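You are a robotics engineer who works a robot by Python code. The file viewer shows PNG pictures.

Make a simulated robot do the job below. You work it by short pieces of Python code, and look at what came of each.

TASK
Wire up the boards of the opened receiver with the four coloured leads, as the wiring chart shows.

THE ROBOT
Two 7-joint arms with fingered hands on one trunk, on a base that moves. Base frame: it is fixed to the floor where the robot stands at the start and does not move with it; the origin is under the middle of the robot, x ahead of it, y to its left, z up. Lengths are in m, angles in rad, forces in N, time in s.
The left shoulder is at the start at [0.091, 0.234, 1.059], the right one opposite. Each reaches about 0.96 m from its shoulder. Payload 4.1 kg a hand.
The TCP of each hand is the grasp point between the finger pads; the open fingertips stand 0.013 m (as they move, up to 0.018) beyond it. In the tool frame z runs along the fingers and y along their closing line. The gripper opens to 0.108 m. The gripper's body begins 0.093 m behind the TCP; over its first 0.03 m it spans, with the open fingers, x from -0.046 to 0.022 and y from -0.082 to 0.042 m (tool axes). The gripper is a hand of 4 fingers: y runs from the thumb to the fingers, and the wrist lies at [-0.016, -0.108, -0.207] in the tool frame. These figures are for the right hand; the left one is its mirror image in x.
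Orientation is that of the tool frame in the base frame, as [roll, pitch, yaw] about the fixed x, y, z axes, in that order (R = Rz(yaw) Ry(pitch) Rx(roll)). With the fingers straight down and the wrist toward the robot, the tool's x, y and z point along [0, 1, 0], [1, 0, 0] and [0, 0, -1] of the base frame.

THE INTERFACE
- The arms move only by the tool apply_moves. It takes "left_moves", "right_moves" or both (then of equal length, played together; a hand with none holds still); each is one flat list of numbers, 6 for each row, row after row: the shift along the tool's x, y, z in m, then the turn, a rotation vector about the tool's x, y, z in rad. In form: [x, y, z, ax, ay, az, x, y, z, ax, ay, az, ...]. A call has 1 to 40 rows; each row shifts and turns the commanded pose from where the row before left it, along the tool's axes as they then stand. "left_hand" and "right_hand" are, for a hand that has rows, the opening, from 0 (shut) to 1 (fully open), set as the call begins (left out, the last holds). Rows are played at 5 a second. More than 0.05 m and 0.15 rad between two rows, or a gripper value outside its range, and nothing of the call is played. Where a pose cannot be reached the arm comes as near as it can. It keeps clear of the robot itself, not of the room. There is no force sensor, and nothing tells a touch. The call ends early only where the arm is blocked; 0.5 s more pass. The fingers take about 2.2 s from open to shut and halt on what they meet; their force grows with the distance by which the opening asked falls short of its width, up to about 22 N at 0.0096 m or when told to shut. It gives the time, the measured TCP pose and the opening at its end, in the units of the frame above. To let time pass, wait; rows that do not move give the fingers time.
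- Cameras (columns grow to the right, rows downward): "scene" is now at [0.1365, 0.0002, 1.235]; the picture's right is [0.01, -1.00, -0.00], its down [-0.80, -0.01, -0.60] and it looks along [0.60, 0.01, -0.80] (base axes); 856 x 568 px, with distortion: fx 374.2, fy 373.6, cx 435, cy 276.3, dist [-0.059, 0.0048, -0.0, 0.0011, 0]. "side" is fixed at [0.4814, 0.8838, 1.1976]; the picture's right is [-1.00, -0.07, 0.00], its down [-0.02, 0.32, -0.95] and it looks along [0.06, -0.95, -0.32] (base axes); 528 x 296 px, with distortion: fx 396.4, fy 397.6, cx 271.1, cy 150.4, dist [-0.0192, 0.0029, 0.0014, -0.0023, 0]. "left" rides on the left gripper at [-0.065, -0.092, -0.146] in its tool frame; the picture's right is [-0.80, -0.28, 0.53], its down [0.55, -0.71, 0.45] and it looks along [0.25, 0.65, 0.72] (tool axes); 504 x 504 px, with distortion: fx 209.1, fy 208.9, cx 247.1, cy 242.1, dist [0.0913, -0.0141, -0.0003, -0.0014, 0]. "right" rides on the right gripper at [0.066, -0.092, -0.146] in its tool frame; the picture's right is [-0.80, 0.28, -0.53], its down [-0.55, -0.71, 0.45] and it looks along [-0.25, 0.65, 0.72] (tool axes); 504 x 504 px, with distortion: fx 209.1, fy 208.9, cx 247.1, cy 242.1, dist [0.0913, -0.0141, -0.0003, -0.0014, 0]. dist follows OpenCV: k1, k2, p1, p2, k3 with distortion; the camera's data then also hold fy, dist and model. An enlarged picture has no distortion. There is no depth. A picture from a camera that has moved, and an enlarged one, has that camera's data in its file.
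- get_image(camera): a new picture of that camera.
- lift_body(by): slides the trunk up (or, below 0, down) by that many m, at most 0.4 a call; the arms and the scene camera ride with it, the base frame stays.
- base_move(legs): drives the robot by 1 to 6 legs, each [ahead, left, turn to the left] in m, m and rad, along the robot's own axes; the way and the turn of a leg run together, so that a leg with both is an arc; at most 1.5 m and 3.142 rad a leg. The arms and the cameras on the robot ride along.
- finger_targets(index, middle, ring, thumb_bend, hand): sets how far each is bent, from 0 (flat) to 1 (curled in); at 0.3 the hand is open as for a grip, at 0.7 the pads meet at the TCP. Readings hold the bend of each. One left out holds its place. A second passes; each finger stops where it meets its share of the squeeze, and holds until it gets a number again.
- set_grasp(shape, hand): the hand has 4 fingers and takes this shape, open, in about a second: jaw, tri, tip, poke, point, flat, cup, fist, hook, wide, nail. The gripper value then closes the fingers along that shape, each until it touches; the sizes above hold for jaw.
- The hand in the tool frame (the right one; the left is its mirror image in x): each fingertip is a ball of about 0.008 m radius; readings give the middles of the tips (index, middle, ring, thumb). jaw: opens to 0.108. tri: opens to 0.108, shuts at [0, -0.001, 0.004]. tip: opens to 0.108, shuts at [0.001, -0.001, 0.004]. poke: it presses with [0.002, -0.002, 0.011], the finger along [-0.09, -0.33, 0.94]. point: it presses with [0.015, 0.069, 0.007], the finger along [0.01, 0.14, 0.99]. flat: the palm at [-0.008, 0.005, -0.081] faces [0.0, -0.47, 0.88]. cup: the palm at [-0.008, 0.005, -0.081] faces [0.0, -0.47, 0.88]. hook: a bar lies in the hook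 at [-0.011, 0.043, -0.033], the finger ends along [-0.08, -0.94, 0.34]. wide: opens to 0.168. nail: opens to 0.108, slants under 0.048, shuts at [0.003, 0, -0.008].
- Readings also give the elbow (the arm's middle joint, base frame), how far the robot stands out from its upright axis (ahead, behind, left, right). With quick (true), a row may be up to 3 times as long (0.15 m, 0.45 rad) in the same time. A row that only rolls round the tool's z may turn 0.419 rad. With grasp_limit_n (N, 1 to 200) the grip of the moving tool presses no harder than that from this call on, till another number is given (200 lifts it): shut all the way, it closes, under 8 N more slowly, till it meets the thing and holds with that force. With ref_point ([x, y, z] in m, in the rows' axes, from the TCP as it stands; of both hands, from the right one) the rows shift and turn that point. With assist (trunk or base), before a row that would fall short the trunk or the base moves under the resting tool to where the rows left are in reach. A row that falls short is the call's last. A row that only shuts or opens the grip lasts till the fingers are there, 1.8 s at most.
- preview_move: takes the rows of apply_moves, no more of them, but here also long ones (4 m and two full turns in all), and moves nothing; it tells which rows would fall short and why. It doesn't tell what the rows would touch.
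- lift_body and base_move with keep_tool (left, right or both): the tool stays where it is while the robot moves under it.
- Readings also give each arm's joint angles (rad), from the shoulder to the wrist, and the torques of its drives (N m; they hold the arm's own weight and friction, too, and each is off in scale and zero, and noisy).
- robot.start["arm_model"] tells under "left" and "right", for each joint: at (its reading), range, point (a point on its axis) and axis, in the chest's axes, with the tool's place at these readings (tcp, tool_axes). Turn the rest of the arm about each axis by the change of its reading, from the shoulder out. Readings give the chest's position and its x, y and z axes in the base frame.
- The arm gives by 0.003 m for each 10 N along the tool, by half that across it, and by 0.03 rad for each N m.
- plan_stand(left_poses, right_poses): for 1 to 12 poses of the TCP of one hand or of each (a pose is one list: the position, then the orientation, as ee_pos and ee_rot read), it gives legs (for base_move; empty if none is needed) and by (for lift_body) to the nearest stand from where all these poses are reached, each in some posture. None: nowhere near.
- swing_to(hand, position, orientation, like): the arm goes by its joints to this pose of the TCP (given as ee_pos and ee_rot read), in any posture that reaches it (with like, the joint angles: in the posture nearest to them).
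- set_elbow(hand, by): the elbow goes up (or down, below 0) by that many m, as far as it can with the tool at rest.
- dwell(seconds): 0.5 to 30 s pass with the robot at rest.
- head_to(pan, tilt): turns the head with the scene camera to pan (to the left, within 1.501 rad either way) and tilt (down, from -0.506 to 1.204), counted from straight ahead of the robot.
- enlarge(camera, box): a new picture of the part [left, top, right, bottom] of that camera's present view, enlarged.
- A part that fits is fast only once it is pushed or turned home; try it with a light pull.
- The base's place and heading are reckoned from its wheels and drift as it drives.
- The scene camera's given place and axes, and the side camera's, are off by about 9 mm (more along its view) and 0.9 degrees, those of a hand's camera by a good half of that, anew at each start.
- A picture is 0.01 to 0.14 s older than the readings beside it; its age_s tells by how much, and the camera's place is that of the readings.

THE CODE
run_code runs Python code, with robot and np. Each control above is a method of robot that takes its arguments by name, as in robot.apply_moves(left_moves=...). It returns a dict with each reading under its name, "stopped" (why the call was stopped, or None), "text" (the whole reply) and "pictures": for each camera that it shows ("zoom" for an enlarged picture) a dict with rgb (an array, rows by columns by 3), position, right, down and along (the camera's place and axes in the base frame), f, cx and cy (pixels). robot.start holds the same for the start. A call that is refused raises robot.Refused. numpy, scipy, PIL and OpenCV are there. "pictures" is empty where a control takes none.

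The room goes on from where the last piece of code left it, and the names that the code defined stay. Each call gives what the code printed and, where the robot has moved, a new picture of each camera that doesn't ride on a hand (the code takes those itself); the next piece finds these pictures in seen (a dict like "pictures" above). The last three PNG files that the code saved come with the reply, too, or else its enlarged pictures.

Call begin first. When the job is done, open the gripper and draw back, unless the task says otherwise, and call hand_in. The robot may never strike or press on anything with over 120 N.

Request:
begin()

```text
The code runs in /workdir/runs/start0.
t: 0.0
left_ee_pos: [0.5736, 0.1728, 1.0721]
left_ee_rot: [-3.139, -0.002, 1.571]
left_finger_gap: 0.1079
left_shape: jaw
left_bend: [0.3, 0.3, 0.3, 0.3]
left_fingertips: [[-0.0094, 0.0612, 0.0037], [0.0103, 0.0621, 0.0039], [0.0281, 0.0622, 0.0], [0.0068, -0.061, 0.0019]]
left_joint angles: [1.316, 0.944, -0.534, 2.231, 1.262, -2.012, 1.304]
left_joint torques: [17.57, 6.33, 7.65, -4.31, -1.06, 0.32, 0.13]
left_elbow: [0.4026, 0.46, 1.0722]
right_ee_pos: [0.5151, -0.348, 1.0908]
right_ee_rot: [-3.14, -0.002, 1.57]
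right_finger_gap: 0.1077
right_shape: jaw
right_bend: [0.3, 0.3, 0.3, 0.3]
right_fingertips: [[0.0086, 0.061, 0.0037], [-0.0099, 0.061, 0.0038], [-0.0278, 0.0618, -0.0001], [-0.0069, -0.061, 0.0017]]
right_joint angles: [1.114, 1.532, -0.356, 1.888, -1.614, 1.663, -2.501]
right_joint torques: [15.39, 8.81, 7.79, -3.42, 0.45, -0.74, 0.11]
right_elbow: [0.2239, -0.5866, 1.1298]
trunk travel left (down, up): [-0.55, 0.39]
robot x, y, heading: [0.0034, 0.0011, 0.001]
stands out: [0.655, 0.289, 0.538, 0.663]
chest position: [0.0039, -0.0009, 1.0425]
chest axes: [[1.0, 0.0, -0.0037], [0.0, 1.0, 0.0008], [0.0037, -0.0008, 1.0]]
head pan, tilt: [0.014, 0.923]
at 0 s; pictures: scene, side
```

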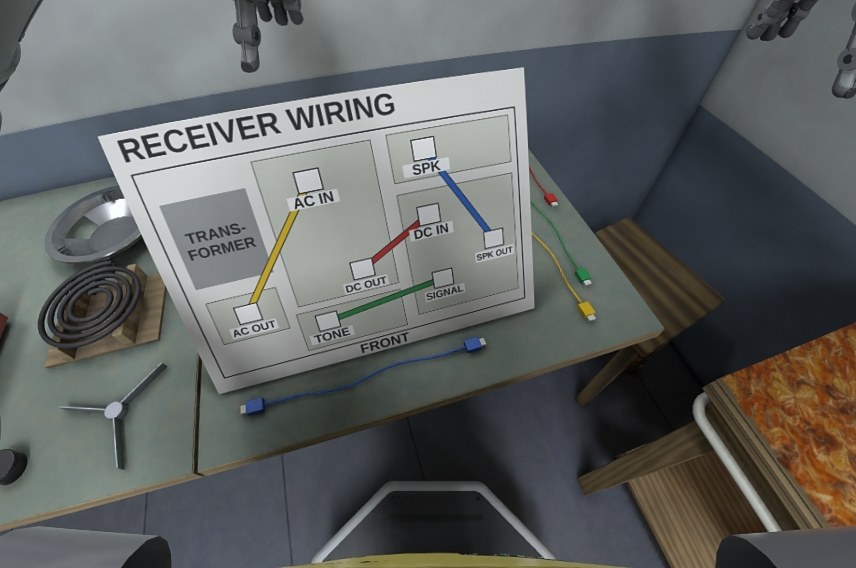

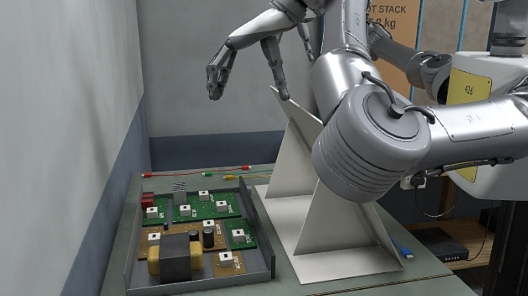

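```python
import numpy as np, cv2, json
from PIL import Image
print(robot.start.keys())
print({k:(v if k not in('pictures',) else None) for k,v in robot.start.items()})
def save(p,name,scale=1):
    im=Image.fromarray(p['rgb'])
    if scale!=1: im=im.resize((int(im.width*scale),int(im.height*scale)),Image.LANCZOS)
    im.save(name)
r=robot.get_image(camera='left'); L0=r['pictures']['left']; save(L0,'l.png',2)
print({k:v for k,v in L0.items() if k!='rgb'})
r=robot.get_image(camera='right'); R0=r['pictures']['right']; save(R0,'r.png',2)
r=robot.enlarge(camera='side',box=[110,150,310,296]); Z=r['pictures']['zoom']; save(Z,'z.png')
print({k:v for k,v in Z.items() if k!='rgb'},Z['rgb'].shape)
```

```text
dict_keys(['stopped', 'text', 't', 'left_ee_pos', 'left_ee_rot', 'left_finger_gap', 'left_shape', 'left_bend', 'left_fingertips', 'left_joint angles', 'left_joint torques', 'left_elbow', 'right_ee_pos', 'right_ee_rot', 'right_finger_gap', 'right_shape', 'right_bend', 'right_fingertips', 'right_joint angles', 'right_joint torques', 'right_elbow', 'trunk travel left (down, up)', 'robot x, y, heading', 'stands out', 'chest position', 'chest axes', 'head pan, tilt', 'pictures', 'arm_model'])
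{'stopped': None, 'text': 't: 0.0\nleft_ee_pos: [0.5736, 0.1728, 1.0721]\nleft_ee_rot: [-3.139, -0.002, 1.571]\nleft_finger_gap: 0.1079\nleft_shape: jaw\nleft_bend: [0.3, 0.3, 0.3, 0.3]\nleft_fingertips: [[-0.0094, 0.0612, 0.0037], [0.0103, 0.0621, 0.0039], [0.0281, 0.0622, 0.0], [0.0068, -0.061, 0.0019]]\nleft_joint angles: [1.316, 0.944, -0.534, 2.231, 1.262, -2.012, 1.304]\nleft_joint torques: [17.57, 6.33, 7.65, -4.31, -1.06, 0.32, 0.13]\nleft_elbow: [0.4026, 0.46, 1.0722]\nright_ee_pos: [0.5151, -0.348, 1.0908]\nright_ee_rot: [-3.14, -0.002, 1.57]\nright_finger_gap: 0.1077\nright_shape: jaw\nright_bend: [0.3, 0.3, 0.3, 0.3]\nright_fingertips: [[0.0086, 0.061, 0.0037], [-0.0099, 0.061, 0.0038], [-0.0278, 0.0618, -0.0001], [-0.0069, -0.061, 0.0017]]\nright_joint angles: [1.114, 1.532, -0.356, 1.888, -1.614, 1.663, -2.501]\nright_joint torques: [15.39, 8.81, 7.79, -3.42, 0.45, -0.74, 0.11]\nright_elbow: [0.2239, -0.5866, 1.1298]\ntrunk travel left (down, up): [-0.55, 0.39]\nrobot x, y, heading: [0.0034, 0.0011, 0.001]\nstands out: [0.655, 0.289, 0.538, 0.663]\nchest position: [0.0039, -0.0009, 1.0425]\nchest axes: [[1.0, 0.0, -0.0037], [0.0, 1.0, 0.0008], [0.0037, -0.0008, 1.0]]\nhead pan, tilt: [0.014, 0.923]', 't': 0.0, 'left_ee_pos': [0.5736, 0.1728, 1.0721], 'left_ee_rot': [-3.139, -0.002, 1.571], 'left_finger_gap': 0.1079, 'left_shape': 'jaw', 'left_bend': [0.3, 0.3, 0.3, 0.3], 'left_fingertips': [[-0.0094, 0.0612, 0.0037], [0.0103, 0.0621, 0.0039], [0.0281, 0.0622, 0.0], [0.0068, -0.061, 0.0019]], 'left_joint angles': [1.316, 0.944, -0.534, 2.231, 1.262, -2.012, 1.304], 'left_joint torques': [17.57, 6.33, 7.65, -4.31, -1.06, 0.32, 0.13], 'left_elbow': [0.4026, 0.46, 1.0722], 'right_ee_pos': [0.5151, -0.348, 1.0908], 'right_ee_rot': [-3.14, -0.002, 1.57], 'right_finger_gap':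 0.1077, 'right_shape': 'jaw', 'right_bend': [0.3, 0.3, 0.3, 0.3], 'right_fingertips': [[0.0086, 0.061, 0.0037], [-0.0099, 0.061, 0.0038], [-0.0278, 0.0618, -0.0001], [-0.0069, -0.061, 0.0017]], 'right_joint angles': [1.114, 1.532, -0.356, 1.888, -1.614, 1.663, -2.501], 'right_joint torques': [15.39, 8.81, 7.79, -3.42, 0.45, -0.74, 0.11], 'right_elbow': [0.2239, -0.5866, 1.1298], 'trunk travel left (down, up)': [-0.55, 0.39], 'robot x, y, heading': [0.0034, 0.0011, 0.001], 'stands out': [0.655, 0.289, 0.538, 0.663], 'chest position': [0.0039, -0.0009, 1.0425], 'chest axes': [[1.0, 0.0, -0.0037], [0.0, 1.0, 0.0008], [0.0037, -0.0008, 1.0]], 'head pan, tilt': [0.014, 0.923], 'pictures': None, 'arm_model': {'left': {'at': [1.31528, 0.94492, -0.53372, 2.23105, 1.26205, -2.01289, 1.30428], 'range': [[-1.15192, 2.96706], [-0.40143, 2.56563], [-2.56563, 2.56563], [0.03491, 2.51327], [-2.86234, 2.86234], [-2.00713, 2.00713], [-3.00197, 3.00197]], 'point': [[0.0662, 0.1665, 0.0004], [0.0871, 0.2353, 0.016], [0.176, 0.3081, 0.0145], [0.3993, 0.4588, 0.03], [0.421, 0.3707, 0.0927], [0.4552, 0.1922, 0.2397], [0.4886, 0.1922, 0.196]], 'axis': [[0.0011, -0.9556, -0.2948], [0.2494, -0.2852, 0.9255], [-0.7732, -0.634, 0.013], [0.3751, -0.4738, -0.7967], [0.0704, 0.8716, -0.4852], [-0.7667, -0.2639, -0.5853], [-0.6069, 0.0005, 0.7948]], 'slides': [False, False, False, False, False, False, False], 'tcp': [0.5648, 0.1759, 0.0335], 'tool_axes': [[-0.0001, 1.0, -0.0007], [1.0, 0.0001, 0.0064], [0.0064, -0.0007, -1.0]]}, 'right': {'at': [1.113, 1.5324, -0.35622, 1.88914, -1.61391, 1.66278, -2.50036], 'range': [[-1.15192, 2.96706], [-0.40143, 2.56563], [-2.56563, 2.56563], [0.03491, 2.51327], [-2.86234, 2.86234], [-2.00713, 2.00713], [-3.00197, 3.00197]], 'point': [[0.0662, -0.1648, 0.0007], [0.0856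, -0.2348, 0.0124], [0.1198, -0.3433, 0.0285], [0.2218, -0.5864, 0.0861], [0.2987, -0.5486, 0.1554], [0.3976, -0.3625, 0.2566], [0.431, -0.3626, 0.2129]], 'axis': [[-0.0011, -0.9551, 0.2963], [-0.4388, -0.2658, -0.8584], [0.2973, -0.9444, 0.1404], [-0.6417, -0.0888, 0.7618], [0.5783, 0.5963, 0.5567], [-0.4755, 0.8009, -0.3639], [0.6069, -0.0008, -0.7948]], 'slides': [False, False, False, False, False, False, False], 'tcp': [0.5071, -0.3465, 0.0503], 'tool_axes': [[-0.0001, 1.0, -0.0011], [1.0, 0.0001, 0.0064], [0.0064, -0.0011, -1.0]]}}}
{'position': array([0.4811, 0.1085, 1.2179]), 'right': array([-0.2825, -0.7976, -0.533 ]), 'down': array([-0.7067,  0.5489, -0.4466]), 'along': array([ 0.6487,  0.2505, -0.7186]), 'f': 209.1, 'cx': 247.1, 'cy': 242.1, 'fy': 208.9, 'dist': array([ 0.0913, -0.0141, -0.0003, -0.0014,  0.    ]), 'model': 'radial', 'age_s': 0.034}
{'position': array([0.4814, 0.8838, 1.1976]), 'right': array([-0.9977, -0.068 ,  0.    ]), 'down': array([-0.0217,  0.3188, -0.9476]), 'along': array([ 0.0645, -0.9454, -0.3195]), 'f': 804.7, 'cx': 387.9, 'cy': 0.9, 'age_s': 0.025} (296, 528, 3)
at 0 s; pictures: l.png, r.png, z.png
```

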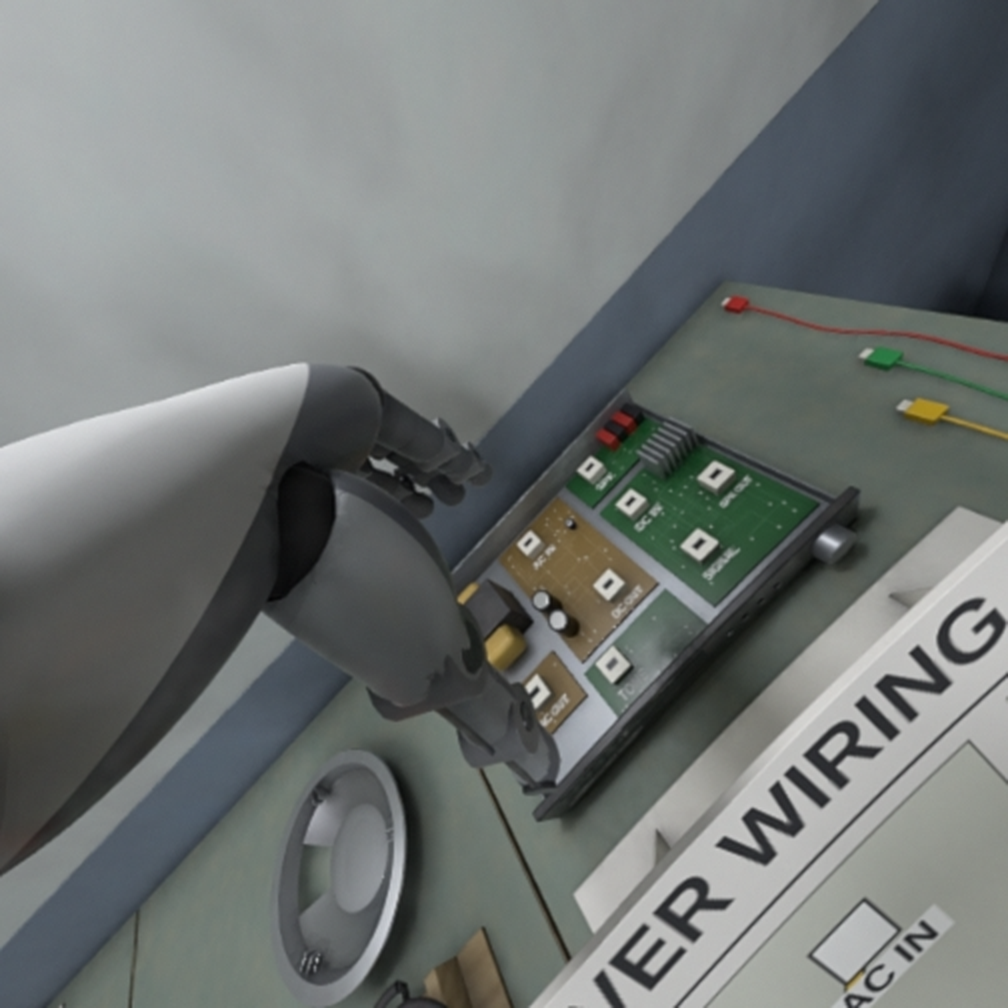

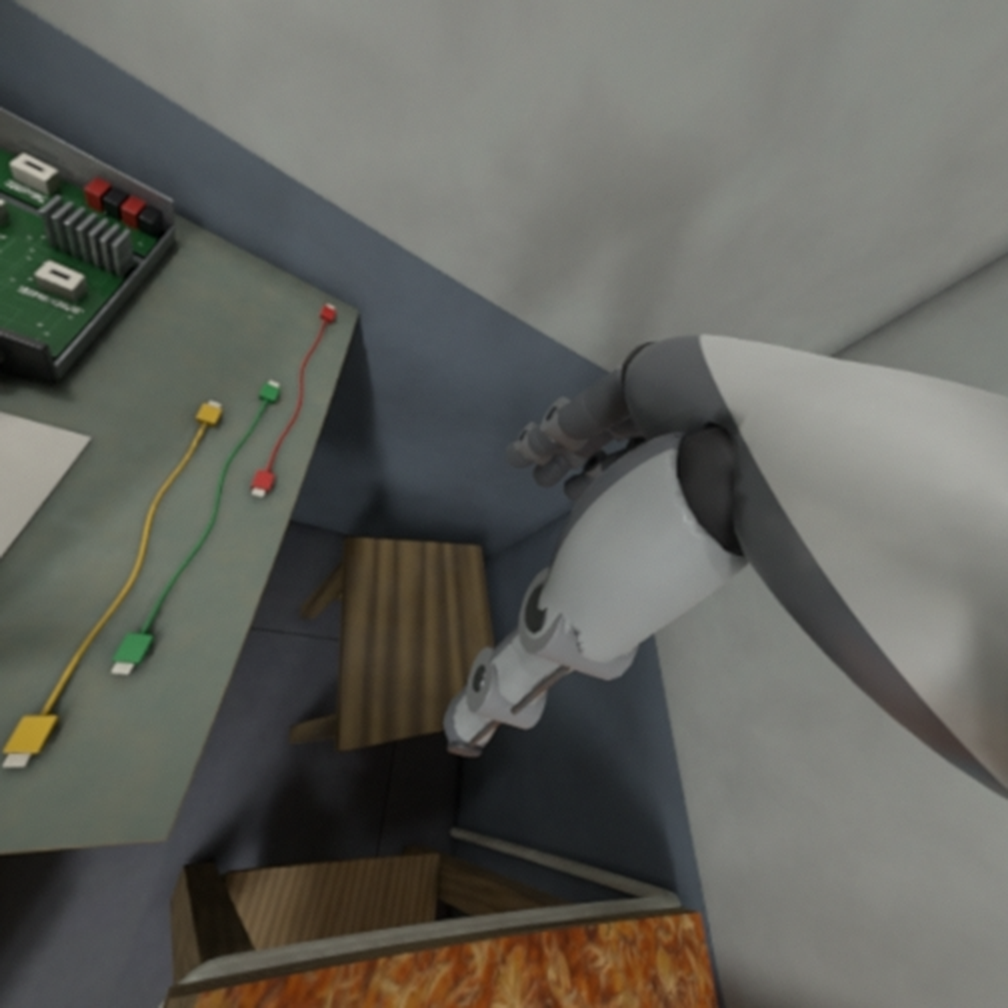

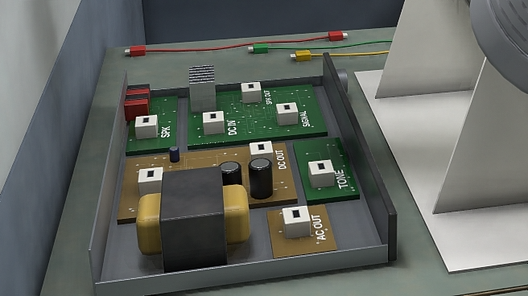

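```python
import time
from scipy.spatial.transform import Rotation as Rot
np.set_printoptions(precision=4,suppress=True,linewidth=160)
def K(p): return np.array([[p['f'],0,p['cx']],[0,p.get('fy',p['f']),p['cy']],[0,0,1.]])
def Dd(p): return np.array(p.get('dist',np.zeros(5)),float)
def Rc(p):
    M=np.array([p['right'],p['down'],p['along']],float).T
    u,s,vt=np.linalg.svd(M); return u@vt
def ray(p,uv):
    n=cv2.undistortPointsIter(np.array([[uv]],float),K(p),Dd(p),None,None,(3,100,1e-9))[0,0]
    d=Rc(p)@np.array([n[0],n[1],1.]); return np.array(p['position'],float),d/np.linalg.norm(d)
def proj(p,X):
    X=np.atleast_2d(np.array(X,float)); Xc=(X-p['position'])@Rc(p)
    return cv2.projectPoints(Xc,np.zeros(3),np.zeros(3),K(p),Dd(p))[0][:,0]
def onz(p,uv,z):
    o,d=ray(p,uv); return o+d*(z-o[2])/d[2]
def tri(*obs):
    A=np.zeros((3,3));b=np.zeros(3);rs=[ray(p,uv) for p,uv in obs]
    for o,d in rs:
        P=np.eye(3)-np.outer(d,d);A+=P;b+=P@o
    X=np.linalg.solve(A,b)
    return X,[round(float(np.linalg.norm(np.cross(X-o,d))),4) for o,d in rs]
S0=robot.start['pictures']['scene']; D0=robot.start['pictures']['side']
h=lambda u,v:(u/2-0.25,v/2-0.25)
print('red far',tri((L0,h(736,304)),(R0,h(328,314)),(Z,(137,50))))
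print('green far',tri((L0,h(882,358)),(R0,h(270,392)),(Z,(260,48))))
print('yel far',tri((L0,h(927,411)),(R0,h(209,413)),(Z,(304,56))))
print('yel near',tri((S0,(587,310)),(R0,h(31,735))))
print('green near',tri((S0,(584,275)),(R0,h(133,650))))
print('red near',tri((S0,(550,199)),(R0,h(263,482)),(Z,(335,36))))
print('spkout',tri((L0,h(716,474)),(R0,h(60,273)),(Z,(251,85))))
print('spk',tri((L0,h(591,467)),(R0,h(34,166)),(Z,(146,120))))
for n,a,b in [('dcin',(631,501),(213,115)),('signal',(699,544),(286,106)),('acin',(528,543),(151,173)),('dcout',(609,583),(260,146)),('tone',(613,663),(320,166)),('acout',(535,689),(296,213))]:
    print(n,tri((L0,h(*a)),(Z,b)))
print('chart top right',tri((S0,(524,68)),(D0,(272,86))))
print('table corner',tri((S0,(664,331)),(R0,h(165,840))))
print('table corner far',tri((L0,h(726,283)),(R0,h(359,312))))
for uv in [(220,393),(534,309),(200,474),(253,406),(475,345)]: print(uv,onz(S0,uv,0.76))
```

```text
red far (array([ 0.9005, -0.1168,  0.7842]), [0.0067, 0.0128, 0.0065])
green far (array([ 0.736 , -0.1413,  0.7828]), [0.0054, 0.0134, 0.008])
yel far (array([ 0.6714, -0.12  ,  0.7827]), [0.0054, 0.0142, 0.0093])
yel near (array([ 0.416 , -0.2083,  0.789 ]), [0.0016, 0.0016])
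green near (array([ 0.4764, -0.2181,  0.79  ]), [0.0005, 0.0005])
red near (array([ 0.6422, -0.1982,  0.784 ]), [0.0066, 0.0067, 0.0125])
spkout (array([0.7054, 0.0344, 0.8074]), [0.0064, 0.0132, 0.0069])
spk (array([0.7961, 0.1301, 0.8072]), [0.0068, 0.0131, 0.0063])
dcin (array([0.723 , 0.1148, 0.8034]), [0.0, 0.0])
signal (array([0.6482, 0.0864, 0.8025]), [0.0007, 0.0007])
acin (array([0.7462, 0.2406, 0.8055]), [0.0006, 0.0006])
dcout (array([0.6569, 0.1783, 0.8029]), [0.0008, 0.0008])
tone (array([0.5911, 0.2108, 0.8017]), [0.0013, 0.0013])
acout (array([0.6007, 0.2931, 0.8036]), [0.0002, 0.0002])
chart top right (array([ 0.5491, -0.0877,  1.0456]), [0.0102, 0.0102])
table corner (array([ 0.3885, -0.3159,  0.7781]), [0.0013, 0.0013])
table corner far (array([ 0.9602, -0.1375,  0.7722]), [0.0113, 0.0113])
(220, 393) [0.2969 0.2859 0.76  ]
(534, 309) [ 0.4338 -0.1431  0.76  ]
(200, 474) [0.1991 0.2773 0.76  ]
(253, 406) [0.2815 0.2363 0.76  ]
(475, 345) [ 0.3735 -0.0519  0.76  ]
at 0 s; pictures: none, as the robot has not moved
```

```python
def zoom(cam,box,name=None,scale=1):
    p=robot.enlarge(camera=cam,box=[int(round(b)) for b in box])['pictures']['zoom']
    if name: save(p,name,scale)
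    return p
a=zoom('scene',[520,170,680,340],'a.png')
b=zoom('side',[215,210,303,280],'b.png',2)
c=zoom('right',[0,310,84,394],'c.png',2)
print(a['rgb'].shape,a['f'],b['f'],c['f'])
```

```text
(569, 856, 3) 1214.9 1677.9 1333.7
at 0 s; pictures: a.png, b.png, c.png
```

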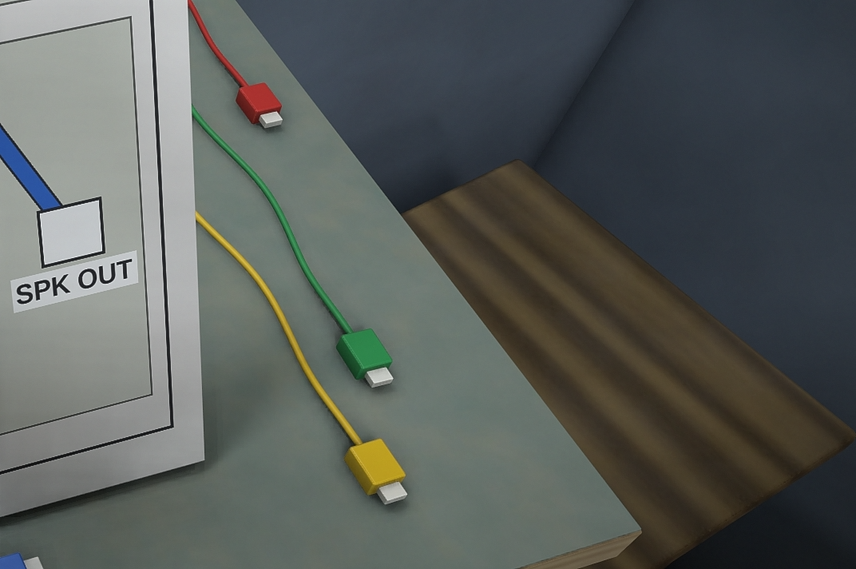

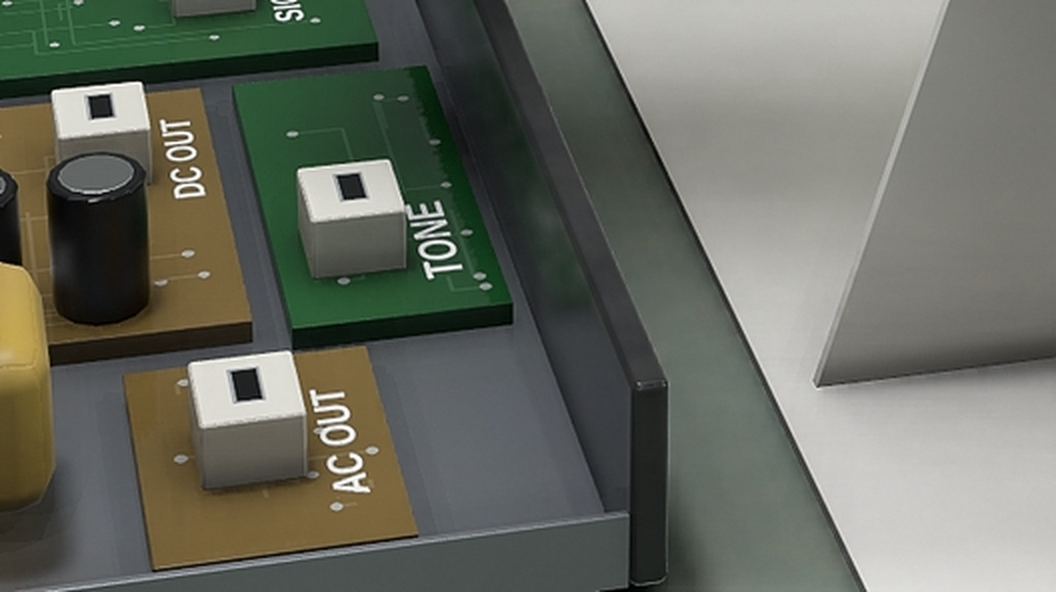

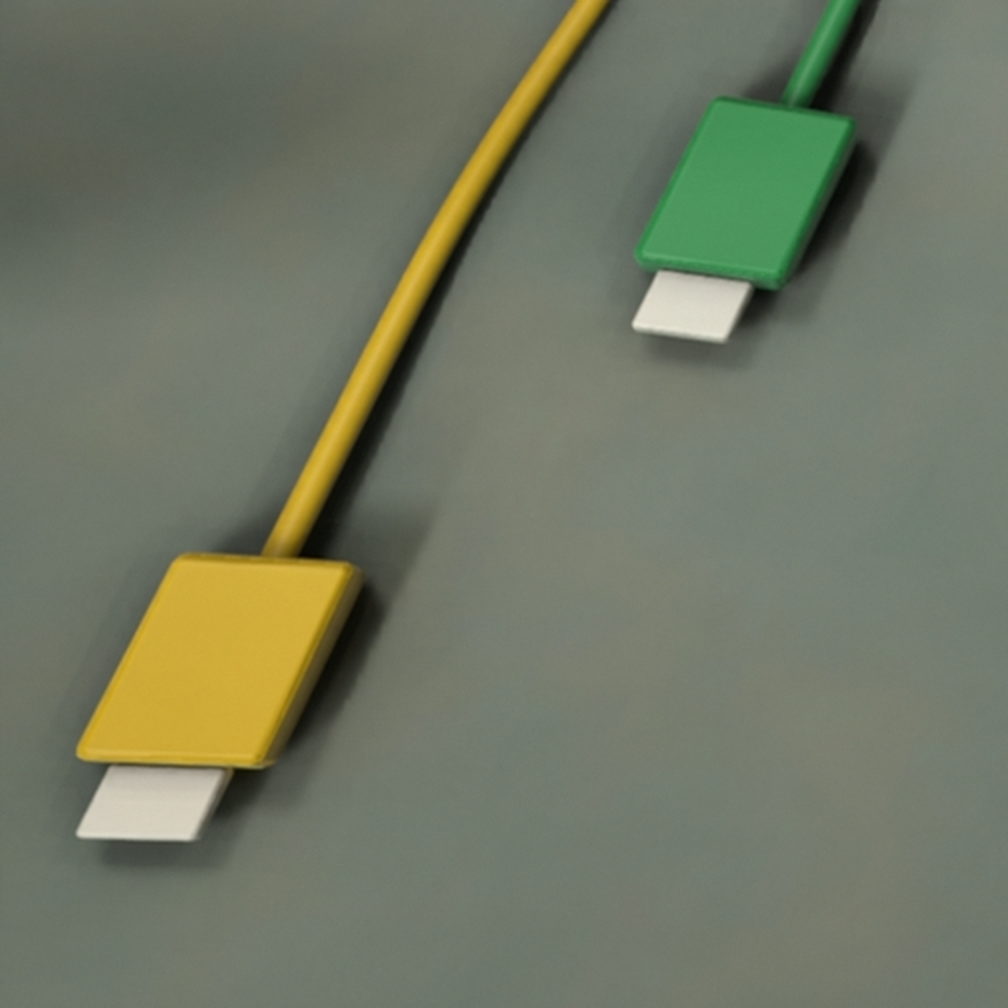

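```python
ST=dict(robot.start)
def upd(r):
    for k,v in r.items():
        if k not in('pictures',): ST[k]=v
    if r.get('stopped'): print('STOPPED:',r['stopped'])
    return r
def pose(hn,s=None):
    s=s or ST
    return np.array(s[hn+'_ee_pos']),Rot.from_euler('xyz',s[hn+'_ee_rot']).as_matrix()
DB={}
def snap(cam,key=None,name=None,scale=1):
    r=robot.get_image(camera=cam); p=dict(r['pictures'][cam]); p['cam']=cam; p['st']={k:v for k,v in ST.items() if k not in('text','arm_model','pictures')}
    if key: DB[key]=p
    if name: save(p,name,scale)
    return p
def zoom(cam,box,name=None,scale=1,key=None):
    p=dict(robot.enlarge(camera=cam,box=[int(round(b)) for b in box])['pictures']['zoom']); p['cam']=cam; p['st']={k:v for k,v in ST.items() if k not in('text','arm_model','pictures')}
    if key: DB[key]=p
    if name: save(p,name,scale)
    return p
r=robot.get_image(camera='left'); print(r.keys(), r['text'])
snap('left','L0');snap('right','R0');snap('scene','S0');snap('side','D0')
r=upd(robot.lift_body(by=0.3)); print(r['text'])
snap('left','L1','l.png',2);snap('right','R1','r.png',2);snap('scene','S1');
```

```text
dict_keys(['stopped', 'text', 'taken', 'pictures']) taken
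t: 4.4
left_ee_pos: [0.5737, 0.1736, 1.3719]
left_ee_rot: [-3.139, -0.002, 1.571]
left_finger_gap: 0.1079
left_shape: jaw
left_bend: [0.3, 0.3, 0.3, 0.3]
left_fingertips: [[-0.0094, 0.0612, 0.0037], [0.0103, 0.0621, 0.0039], [0.0281, 0.0622, 0.0], [0.0068, -0.061, 0.0019]]
left_joint angles: [1.319, 0.946, -0.532, 2.231, 1.267, -2.016, 1.306]
left_joint torques: [17.03, 6.37, 7.28, -4.71, -1.09, 0.37, 0.12]
left_elbow: [0.4029, 0.4579, 1.3729]
right_ee_pos: [0.5163, -0.3485, 1.388]
right_ee_rot: [-3.138, -0.004, 1.57]
right_finger_gap: 0.1077
right_shape: jaw
right_bend: [0.3, 0.3, 0.3, 0.3]
right_fingertips: [[0.0086, 0.061, 0.0037], [-0.0099, 0.061, 0.0038], [-0.0278, 0.0618, -0.0001], [-0.0069, -0.061, 0.0017]]
right_joint angles: [1.115, 1.532, -0.354, 1.887, -1.611, 1.669, -2.501]
right_joint torques: [16.09, 8.57, 7.69, -3.5, 0.53, -0.7, 0.08]
right_elbow: [0.2285, -0.5878, 1.4228]
trunk travel left (down, up): [-0.85, 0.09]
robot x, y, heading: [0.0034, 0.0011, 0.001]
stands out: [0.655, 0.289, 0.537, 0.663]
chest position: [0.0057, -0.0009, 1.342]
chest axes: [[1.0, 0.0, -0.0039], [0.0, 1.0, 0.0008], [0.0039, -0.0008, 1.0]]
head pan, tilt: [0.014, 0.923]
at 4 s; pictures: scene, side, l.png, r.png
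```

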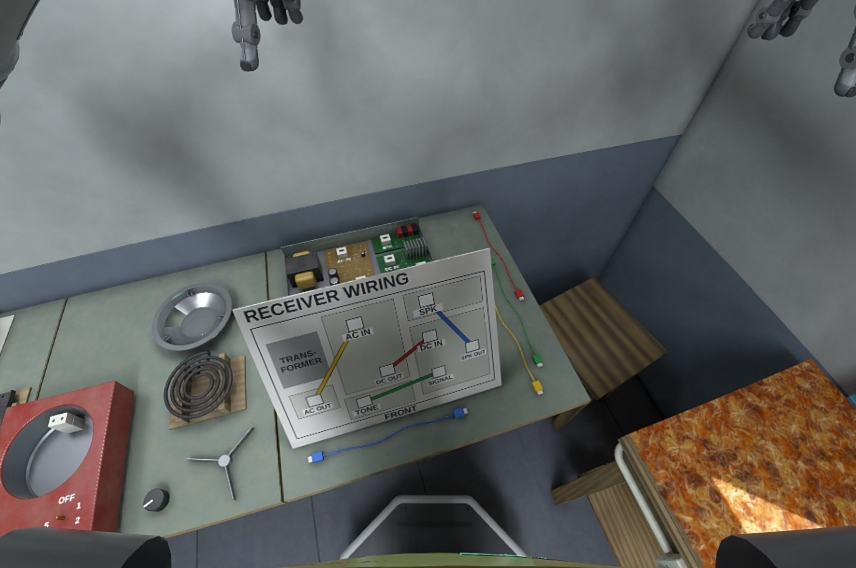

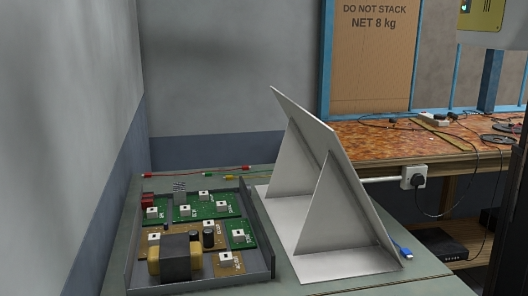

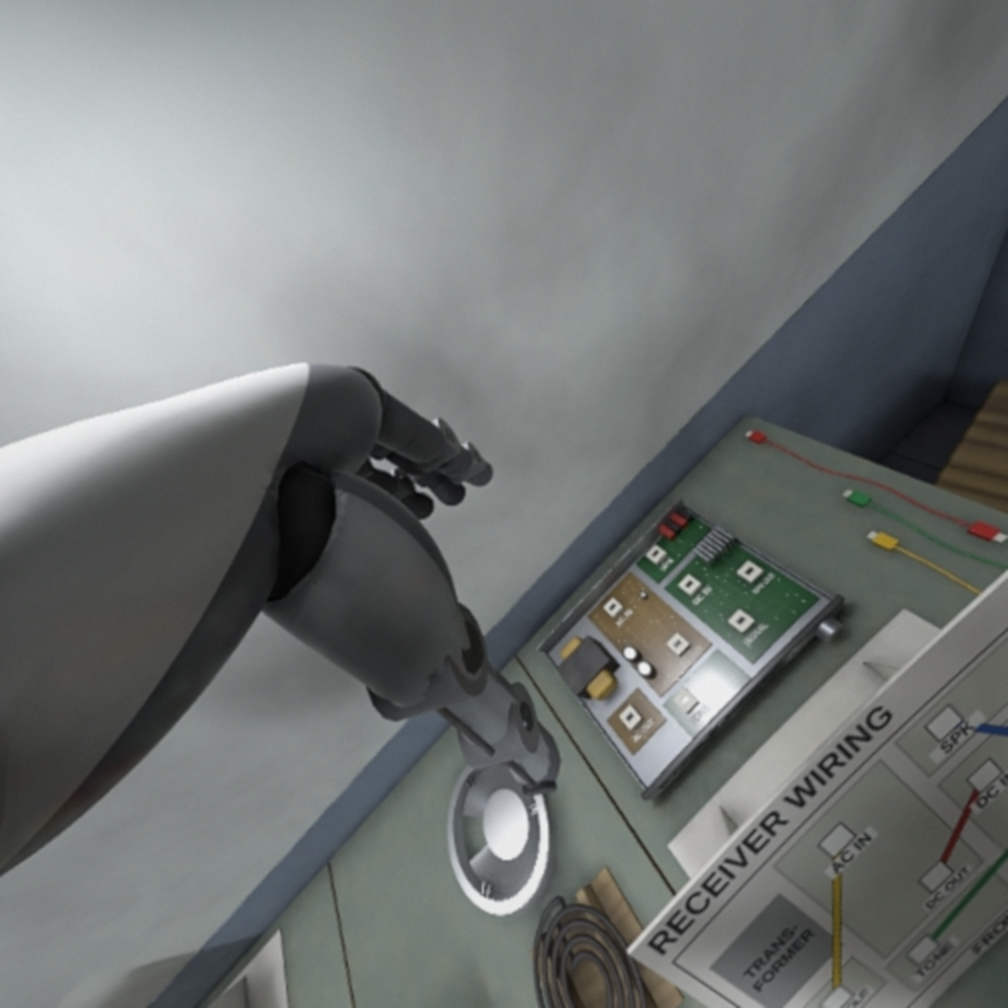

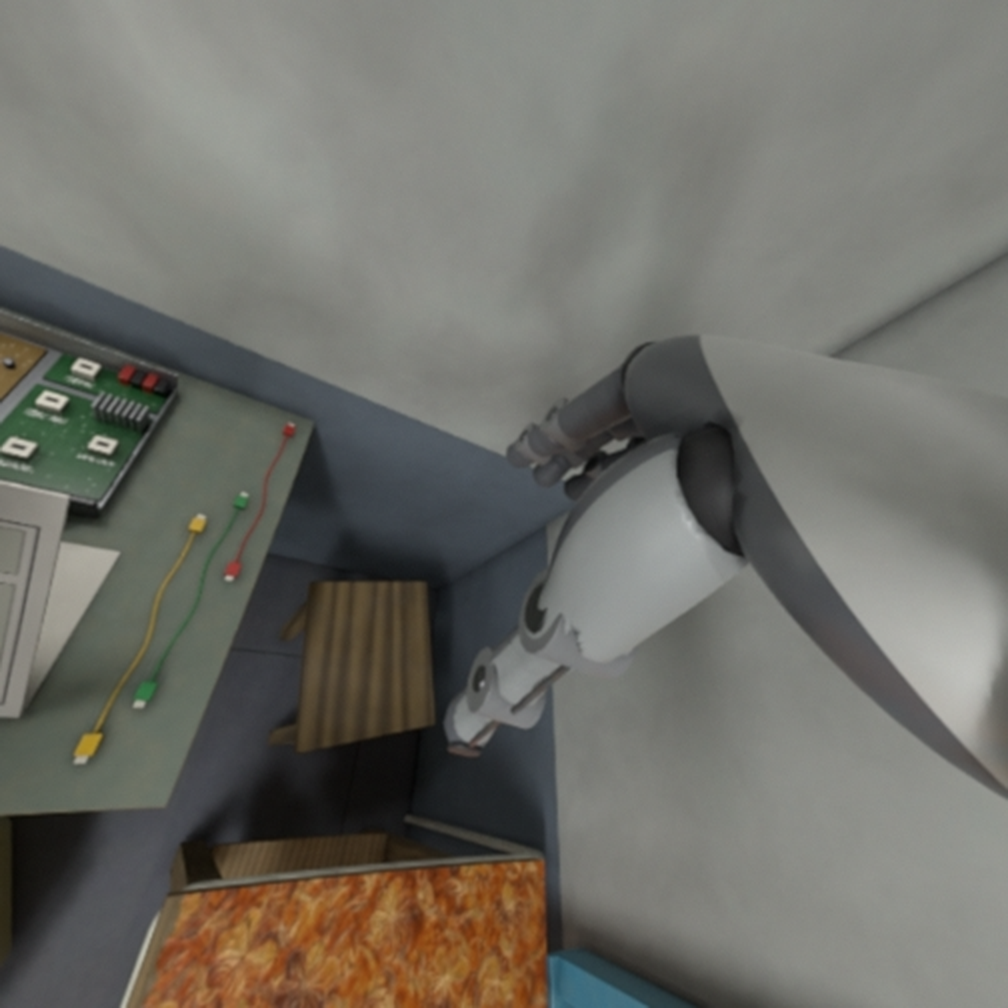

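```python
S0=DB['S0'];S1=DB['S1'];D0=DB['D0'];L1=DB['L1'];R1=DB['R1'];L0=DB['L0'];R0=DB['R0']
D1=snap('side','D1')
print('chart TR',tri((S0,(524,68)),(S1,(490,249))),tri((S0,(524,68)),(D1,(272,86))))
print('chart TL',tri((S0,(98,136)),(S1,(233,310)),(L1,h(628,953))),tri((S0,(98,136)),(D1,(334,133))))
print('chart BL',tri((S0,(220,393)),(S1,(294,448))))
print('chart BR',tri((S0,(534,309)),(S1,(501,385))))
print('tab corner',tri((S0,(664,331)),(S1,(591,400))))
print('tab joint',tri((S0,(198,474)),(S1,(282,502))))
print('bumper',tri((S0,(388,485)),(S1,(398,498))),tri((S0,(478,485)),(S1,(466,498))))
print('blue',tri((S0,(253,406)),(S1,(318,457))),tri((S0,(475,345)),(S1,(460,412))))
r=upd(robot.head_to(pan=0.0,tilt=1.2)); snap('scene','S2','s.png',1.5)
```

```text
chart TR (array([ 0.5566, -0.0884,  1.0535]), [0.0014, 0.0014]) (array([ 0.5491, -0.0877,  1.0456]), [0.0102, 0.0102])
chart TL (array([0.4245, 0.3089, 1.0583]), [0.0009, 0.0016, 0.0011]) (array([0.4333, 0.3266, 1.0436]), [0.0075, 0.0075])
chart BL (array([0.288 , 0.2688, 0.788 ]), [0.0006, 0.0006])
chart BR (array([ 0.4193, -0.1334,  0.785 ]), [0.0023, 0.0023])
tab corner (array([ 0.3907, -0.3169,  0.776 ]), [0.0023, 0.0023])
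tab joint (array([0.1998, 0.2816, 0.7566]), [0.0004, 0.0004])
bumper (array([0.2707, 0.123 , 0.1645]), [0.0007, 0.0007]) (array([ 0.2547, -0.0867,  0.3358]), [0.004, 0.004])
blue (array([0.272 , 0.2186, 0.7944]), [0.0012, 0.0012]) (array([ 0.3664, -0.0481,  0.7754]), [0.0021, 0.0021])
at 6 s; pictures: scene, side, s.png
```

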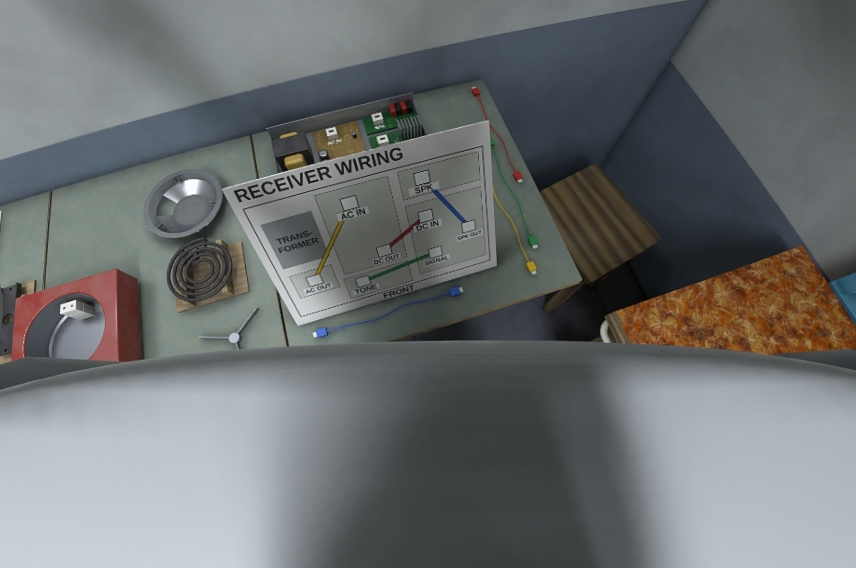

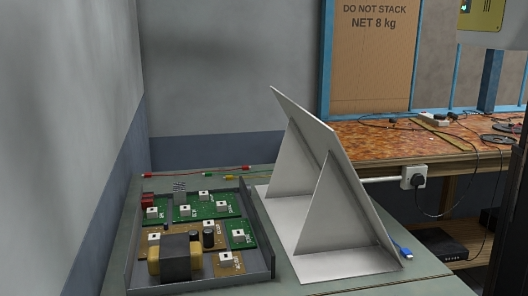

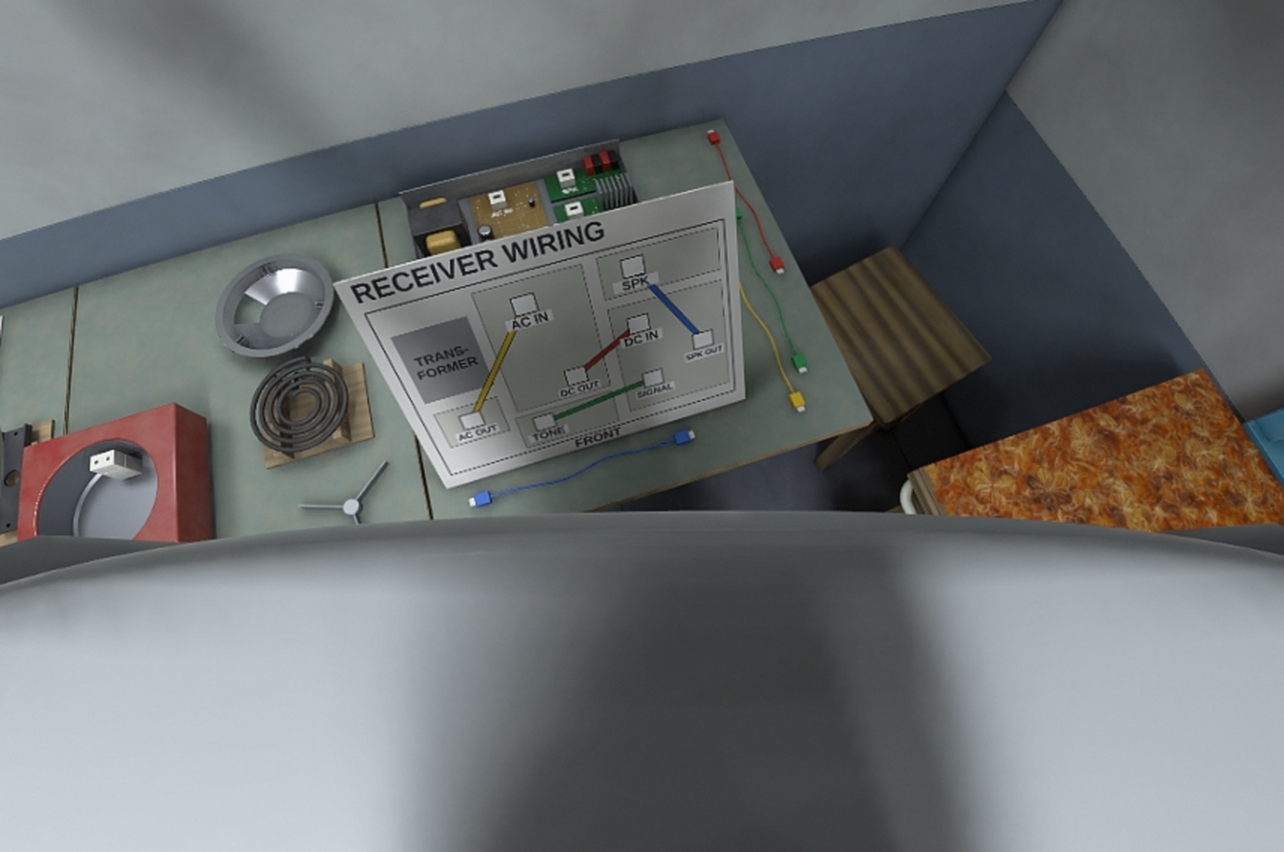

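```python
upd(robot.head_to(pan=0.0,tilt=0.9))
AM=robot.start['arm_model']
from scipy.optimize import least_squares
def rv(v): return Rot.from_rotvec(np.array(v,float)).as_matrix()
def rodr(a,t):
    Kx=np.array([[0,-a[2],a[1]],[a[2],0,-a[0]],[-a[1],a[0],0]]); return np.eye(3)+np.sin(t)*Kx+(1-np.cos(t))*Kx@Kx
AMn={hn:dict(at=np.array(m['at']),pt=np.array(m['point']),ax=np.array(m['axis'])/np.linalg.norm(m['axis'],axis=1)[:,None],tcp=np.array(m['tcp']),R=np.array(m['tool_axes']).T,rg=np.array(m['range'])) for hn,m in AM.items()}
def fk(hn,q,chest=None):
    m=AMn[hn]; R=np.eye(3);t=np.zeros(3);pts=[];axs=[]
    if chest is not None: t,R=chest[0].copy(),chest[1].copy()
    for i in range(7):
        pts.append(R@m['pt'][i]+t); axs.append(R@m['ax'][i])
        Ri=rodr(m['ax'][i],q[i]-m['at'][i]); ti=m['pt'][i]-Ri@m['pt'][i]
        t=R@ti+t; R=R@Ri
    return R@m['tcp']+t,R@m['R'],np.array(pts),np.array(axs)
def chest(s=None):
    s=s or ST; return np.array(s['chest position']),np.array(s['chest axes']).T
def ik(hn,p,R,q0,ch,it=80):
    q=np.array(q0,float);rg=AMn[hn]['rg']
    for k in range(it):
        P,Rr,pts,axs=fk(hn,q,ch)
        e=np.r_[p-P,0.3*Rot.from_matrix(R@Rr.T).as_rotvec()]
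        if np.linalg.norm(e)<2e-4: return q,True
        J=np.r_[np.cross(axs,P-pts).T,0.3*axs.T]
        dq=J.T@np.linalg.solve(J@J.T+1e-4*np.eye(6),e)
        sat=((q<=rg[:,0]+0.031)&(dq<0))|((q>=rg[:,1]-0.031)&(dq>0))
        if sat.any():
            J[:,sat]=0; dq=J.T@np.linalg.solve(J@J.T+1e-4*np.eye(6),e)
        dq*=min(1,0.4/np.abs(dq).max())
        q=np.clip(q+dq,rg[:,0]+0.03,rg[:,1]-0.03)
    return q,False
for hn in('left','right'):
    P,R,pts,axs=fk(hn,ST[hn+'_joint angles'],chest()); print(hn,P,ST[hn+'_ee_pos'],pts[3],ST[hn+'_elbow']); print((pts-P)@R, axs[-1]@R)
PSI=np.radians(18.0)
U=np.array([np.cos(PSI),np.sin(PSI),0]);V=np.array([-np.sin(PSI),np.cos(PSI),0]);W=np.array([0,0,1.]);TB=np.c_[U,V,W]
SK0=dict(spkout=(0.7054,0.0344),spk=(0.7961,0.1301),dcin=(0.723,0.1148),signal=(0.6482,0.0864),acin=(0.7462,0.2406),dcout=(0.6569,0.1783),tone=(0.5911,0.2108),acout=(0.6007,0.2931))
for k,v in SK0.items(): print(k,np.r_[v,0.805]@TB)
for k,v in dict(TR=[0.5566,-0.0884,1.0535],TL=[0.4245,0.3089,1.0583],BL=[0.288,0.2688,0.788],BR=[0.4193,-0.1334,0.785],c1=[0.3907,-0.3169,0.776],c2=[0.9602,-0.1375,0.7722],b1=[0.272,0.2186,0.79],b2=[0.3664,-0.0481,0.78],y1=[0.416,-0.2083,0.789],y2=[0.6714,-0.12,0.78],g1=[0.4764,-0.2181,0.79],g2=[0.736,-0.1413,0.78],r1=[0.6422,-0.1982,0.784],r2=[0.9005,-0.1168,0.78]).items(): print(k,np.array(v)@TB)
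```

```text
left [0.5691 0.1755 1.375 ] [0.5726, 0.1731, 1.3719] [0.4048 0.4578 1.3724] [0.4029, 0.4579, 1.3729]
[[-0.0091 -0.4975  0.0325]
 [ 0.0597 -0.4764  0.017 ]
 [ 0.1323 -0.3873  0.0185]
 [ 0.2826 -0.1638  0.0031]
 [ 0.1946 -0.1423 -0.0598]
 [ 0.0162 -0.1083 -0.2069]
 [ 0.0162 -0.0752 -0.163 ]] [ 0.     -0.6018 -0.7987]
right [ 0.5116 -0.3475  1.3923] [0.5156, -0.3485, 1.3892] [ 0.2278 -0.5872  1.4275] [0.2248, -0.5862, 1.4299]
[[ 0.1818 -0.44    0.0493]
 [ 0.1118 -0.4206  0.0376]
 [ 0.0034 -0.3862  0.0217]
 [-0.2396 -0.2838 -0.0357]
 [-0.202  -0.2069 -0.1051]
 [-0.0162 -0.1082 -0.207 ]
 [-0.0163 -0.0751 -0.1631]] [0.     0.6018 0.7987]
spkout [ 0.6815 -0.1853  0.805 ]
spk [ 0.7973 -0.1223  0.805 ]
dcin [ 0.7231 -0.1142  0.805 ]
signal [ 0.6432 -0.1181  0.805 ]
acin [ 0.784  -0.0018  0.805 ]
dcout [ 0.6798 -0.0334  0.805 ]
tone [0.6273 0.0178 0.805 ]
acout [0.6619 0.0931 0.805 ]
TR [ 0.502  -0.2561  1.0535]
TL [0.4992 0.1626 1.0583]
BL [0.357  0.1666 0.788 ]
BR [ 0.3576 -0.2564  0.785 ]
c1 [ 0.2737 -0.4221  0.776 ]
c2 [ 0.8707 -0.4275  0.7722]
b1 [0.3262 0.1238 0.79  ]
b2 [ 0.3336 -0.159   0.78  ]
y1 [ 0.3313 -0.3267  0.789 ]
y2 [ 0.6015 -0.3216  0.78  ]
g1 [ 0.3857 -0.3546  0.79  ]
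g2 [ 0.6563 -0.3618  0.78  ]
r1 [ 0.5495 -0.387   0.784 ]
r2 [ 0.8203 -0.3894  0.78  ]
at 7 s; pictures: scene, side
```

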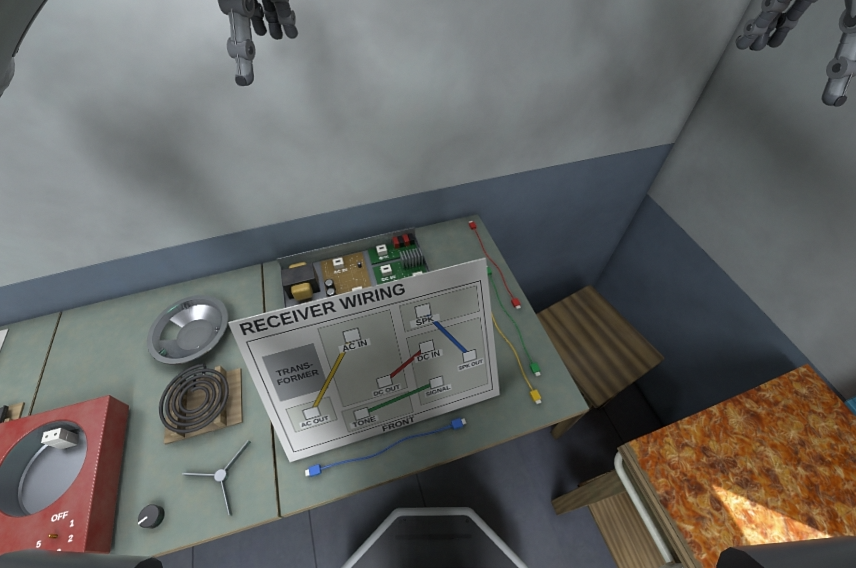

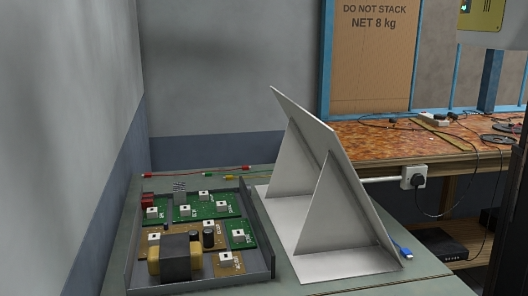

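```python
def T2B(u,v,z): return TB@np.array([u,v,z])
CH=dict(u0=0.357,z0=0.785,u1=0.501,z1=1.056,v0=-0.257,v1=0.166); WALL=0.875; ZT=0.778
def dchart(P):
    Q=np.atleast_2d(P)@TB
    a=np.array([CH['u0'],CH['z0']]);b=np.array([CH['u1'],CH['z1']]);d=b-a
    X=Q[:,[0,2]];t=np.clip((X-a)@d/(d@d),0,1);e=np.linalg.norm(X-a-t[:,None]*d,axis=1)
    dv=np.maximum(0,np.maximum(CH['v0']-Q[:,1],Q[:,1]-CH['v1']))
    return np.hypot(e,dv)
def spheres(hn,q,ch):
    P,R,pts,axs=fk(hn,q,ch); sg=1 if hn=='right' else -1
    S=[]
    for t in np.linspace(0,1,6): S.append(np.r_[pts[1]+(pts[3]-pts[1])*t,0.065])
    for t in np.linspace(0,1,8): S.append(np.r_[pts[3]+(pts[5]-pts[3])*t,0.07-0.02*t])
    for c in [(-0.016,-0.075,-0.163,0.042),(-0.013,-0.03,-0.11,0.045),(-0.013,0.02,-0.07,0.04),(0,-0.04,-0.06,0.03),(0.066,-0.092,-0.146,0.032)]:
        S.append(np.r_[P+R@np.array([sg*c[0],c[1],c[2]]),c[3]])
    return np.array(S)
def clear(hn,q,ch):
    S=spheres(hn,q,ch)
    return (dchart(S[:,:3])-S[:,3]).min(),(WALL-S[:,:3]@U-S[:,3]).min(),(S[:,2]-S[:,3]-ZT).min()
def Rins(hn,tilt=0,roll=0,yaw=0):
    # y along +-V, tilt>0: wrist leans toward the wall
    y=V if hn=='right' else -V; z=-W; R=np.c_[np.cross(y,z),y,z]
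    return rv(W*np.radians(yaw))@rv(V*np.radians(tilt))@R
rng=np.random.default_rng(0)
def sols(hn,p,R,ch,n=12):
    out=[];rg=AMn[hn]['rg']
    for i in range(n):
        q0=AMn[hn]['at'] if i==0 else rng.uniform(rg[:,0]*0.8,rg[:,1]*0.8)
        q,ok=ik(hn,p,R,q0,ch,60)
        if ok: out.append(q)
    return out
def stand(u,v,z): return (T2B(u,v,z),TB.copy())
t0=time.time()
for u0,z0 in [(0.0,1.3),(0.12,1.3),(0.12,1.40)]:
    ch=stand(u0,-0.05,z0); print('stand',u0,z0)
    for hn,ks in [('left',['acout','tone','dcout','spk','acin']),('right',['acin','signal','dcin','spkout'])]:
        for k in ks:
            line=f'{hn} {k}: '
            for tilt in(-40,-20,0,20,40):
                ss=sols(hn,np.r_[SK0[k],0.82],Rins(hn,tilt),ch,6)
                if ss:
                    c=[clear(hn,q,ch) for q in ss];b=max(c,key=lambda x:min(x[:2])); line+=f'[{tilt}: {b[0]:.3f} {b[1]:.3f}] '
                else: line+=f'[{tilt}: --] '
            print(line)
print(time.time()-t0)
```

```text
stand 0.0 1.3
left acout: [-40: 0.021 0.208] [-20: 0.045 0.185] [0: 0.074 0.147] [20: --] [40: --] 
left tone: [-40: -0.047 0.243] [-20: -0.012 0.219] [0: 0.051 0.181] [20: 0.036 0.112] [40: --] 
left dcout: [-40: -0.036 0.190] [-20: 0.036 0.167] [0: 0.027 0.129] [20: --] [40: --] 
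left spk: [-40: -0.018 0.073] [-20: --] [0: --] [20: --] [40: --] 
left acin: [-40: -0.007 0.086] [-20: 0.042 0.063] [0: --] [20: --] [40: --] 
right acin: [-40: 0.020 0.086] [-20: -0.004 0.063] [0: --] [20: --] [40: --] 
right signal: [-40: -0.031 0.227] [-20: 0.017 0.204] [0: 0.059 0.166] [20: 0.023 0.096] [40: --] 
right dcin: [-40: 0.003 0.147] [-20: 0.054 0.124] [0: 0.037 0.086] [20: --] [40: --] 
right spkout: [-40: 0.029 0.189] [-20: 0.052 0.165] [0: 0.072 0.127] [20: --] [40: --] 
stand 0.12 1.3
left acout: [-40: 0.026 0.208] [-20: 0.060 0.185] [0: 0.087 0.147] [20: 0.091 0.077] [40: 0.061 0.018] 
left tone: [-40: -0.034 0.243] [-20: 0.010 0.219] [0: 0.033 0.182] [20: 0.105 0.112] [40: 0.062 0.052] 
left dcout: [-40: -0.019 0.190] [-20: 0.063 0.167] [0: 0.110 0.129] [20: 0.089 0.059] [40: 0.039 -0.000] 
left spk: [-40: 0.011 0.073] [-20: 0.103 0.049] [0: 0.075 0.012] [20: --] [40: --] 
left acin: [-40: 0.037 0.086] [-20: 0.080 0.063] [0: 0.056 0.025] [20: --] [40: --] 
right acin: [-40: 0.060 0.086] [-20: 0.127 0.063] [0: 0.129 0.025] [20: --] [40: --] 
right signal: [-40: -0.022 0.227] [-20: 0.029 0.204] [0: 0.077 0.166] [20: 0.119 0.096] [40: 0.096 0.036] 
right dcin: [-40: 0.032 0.147] [-20: 0.095 0.124] [0: 0.142 0.086] [20: 0.060 0.016] [40: --] 
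right spkout: [-40: 0.039 0.189] [-20: 0.076 0.165] [0: 0.113 0.127] [20: 0.145 0.057] [40: 0.032 -0.002] 
stand 0.12 1.4
left acout: [-40: 0.024 0.208] [-20: 0.047 0.185] [0: 0.095 0.147] [20: 0.077 0.077] [40: --] 
left tone: [-40: -0.039 0.243] [-20: -0.020 0.219] [0: 0.063 0.181] [20: 0.105 0.112] [40: 0.055 0.052] 
left dcout: [-40: -0.026 0.190] [-20: 0.034 0.167] [0: 0.108 0.129] [20: 0.113 0.059] [40: --] 
left spk: [-40: 0.057 0.073] [-20: 0.089 0.050] [0: --] [20: --] [40: --] 
left acin: [-40: 0.079 0.086] [-20: 0.085 0.063] [0: 0.044 0.025] [20: --] [40: --] 
right acin: [-40: 0.053 0.086] [-20: 0.117 0.063] [0: --] [20: --] [40: --] 
right signal: [-40: -0.045 0.227] [-20: 0.027 0.204] [0: 0.077 0.166] [20: 0.119 0.096] [40: --] 
right dcin: [-40: 0.012 0.147] [-20: 0.093 0.124] [0: 0.136 0.086] [20: --] [40: --] 
right spkout: [-40: 0.027 0.189] [-20: 0.074 0.165] [0: 0.113 0.127] [20: 0.114 0.058] [40: --] 
16.413697242736816
at 7 s; pictures: none, as the robot has not moved
```

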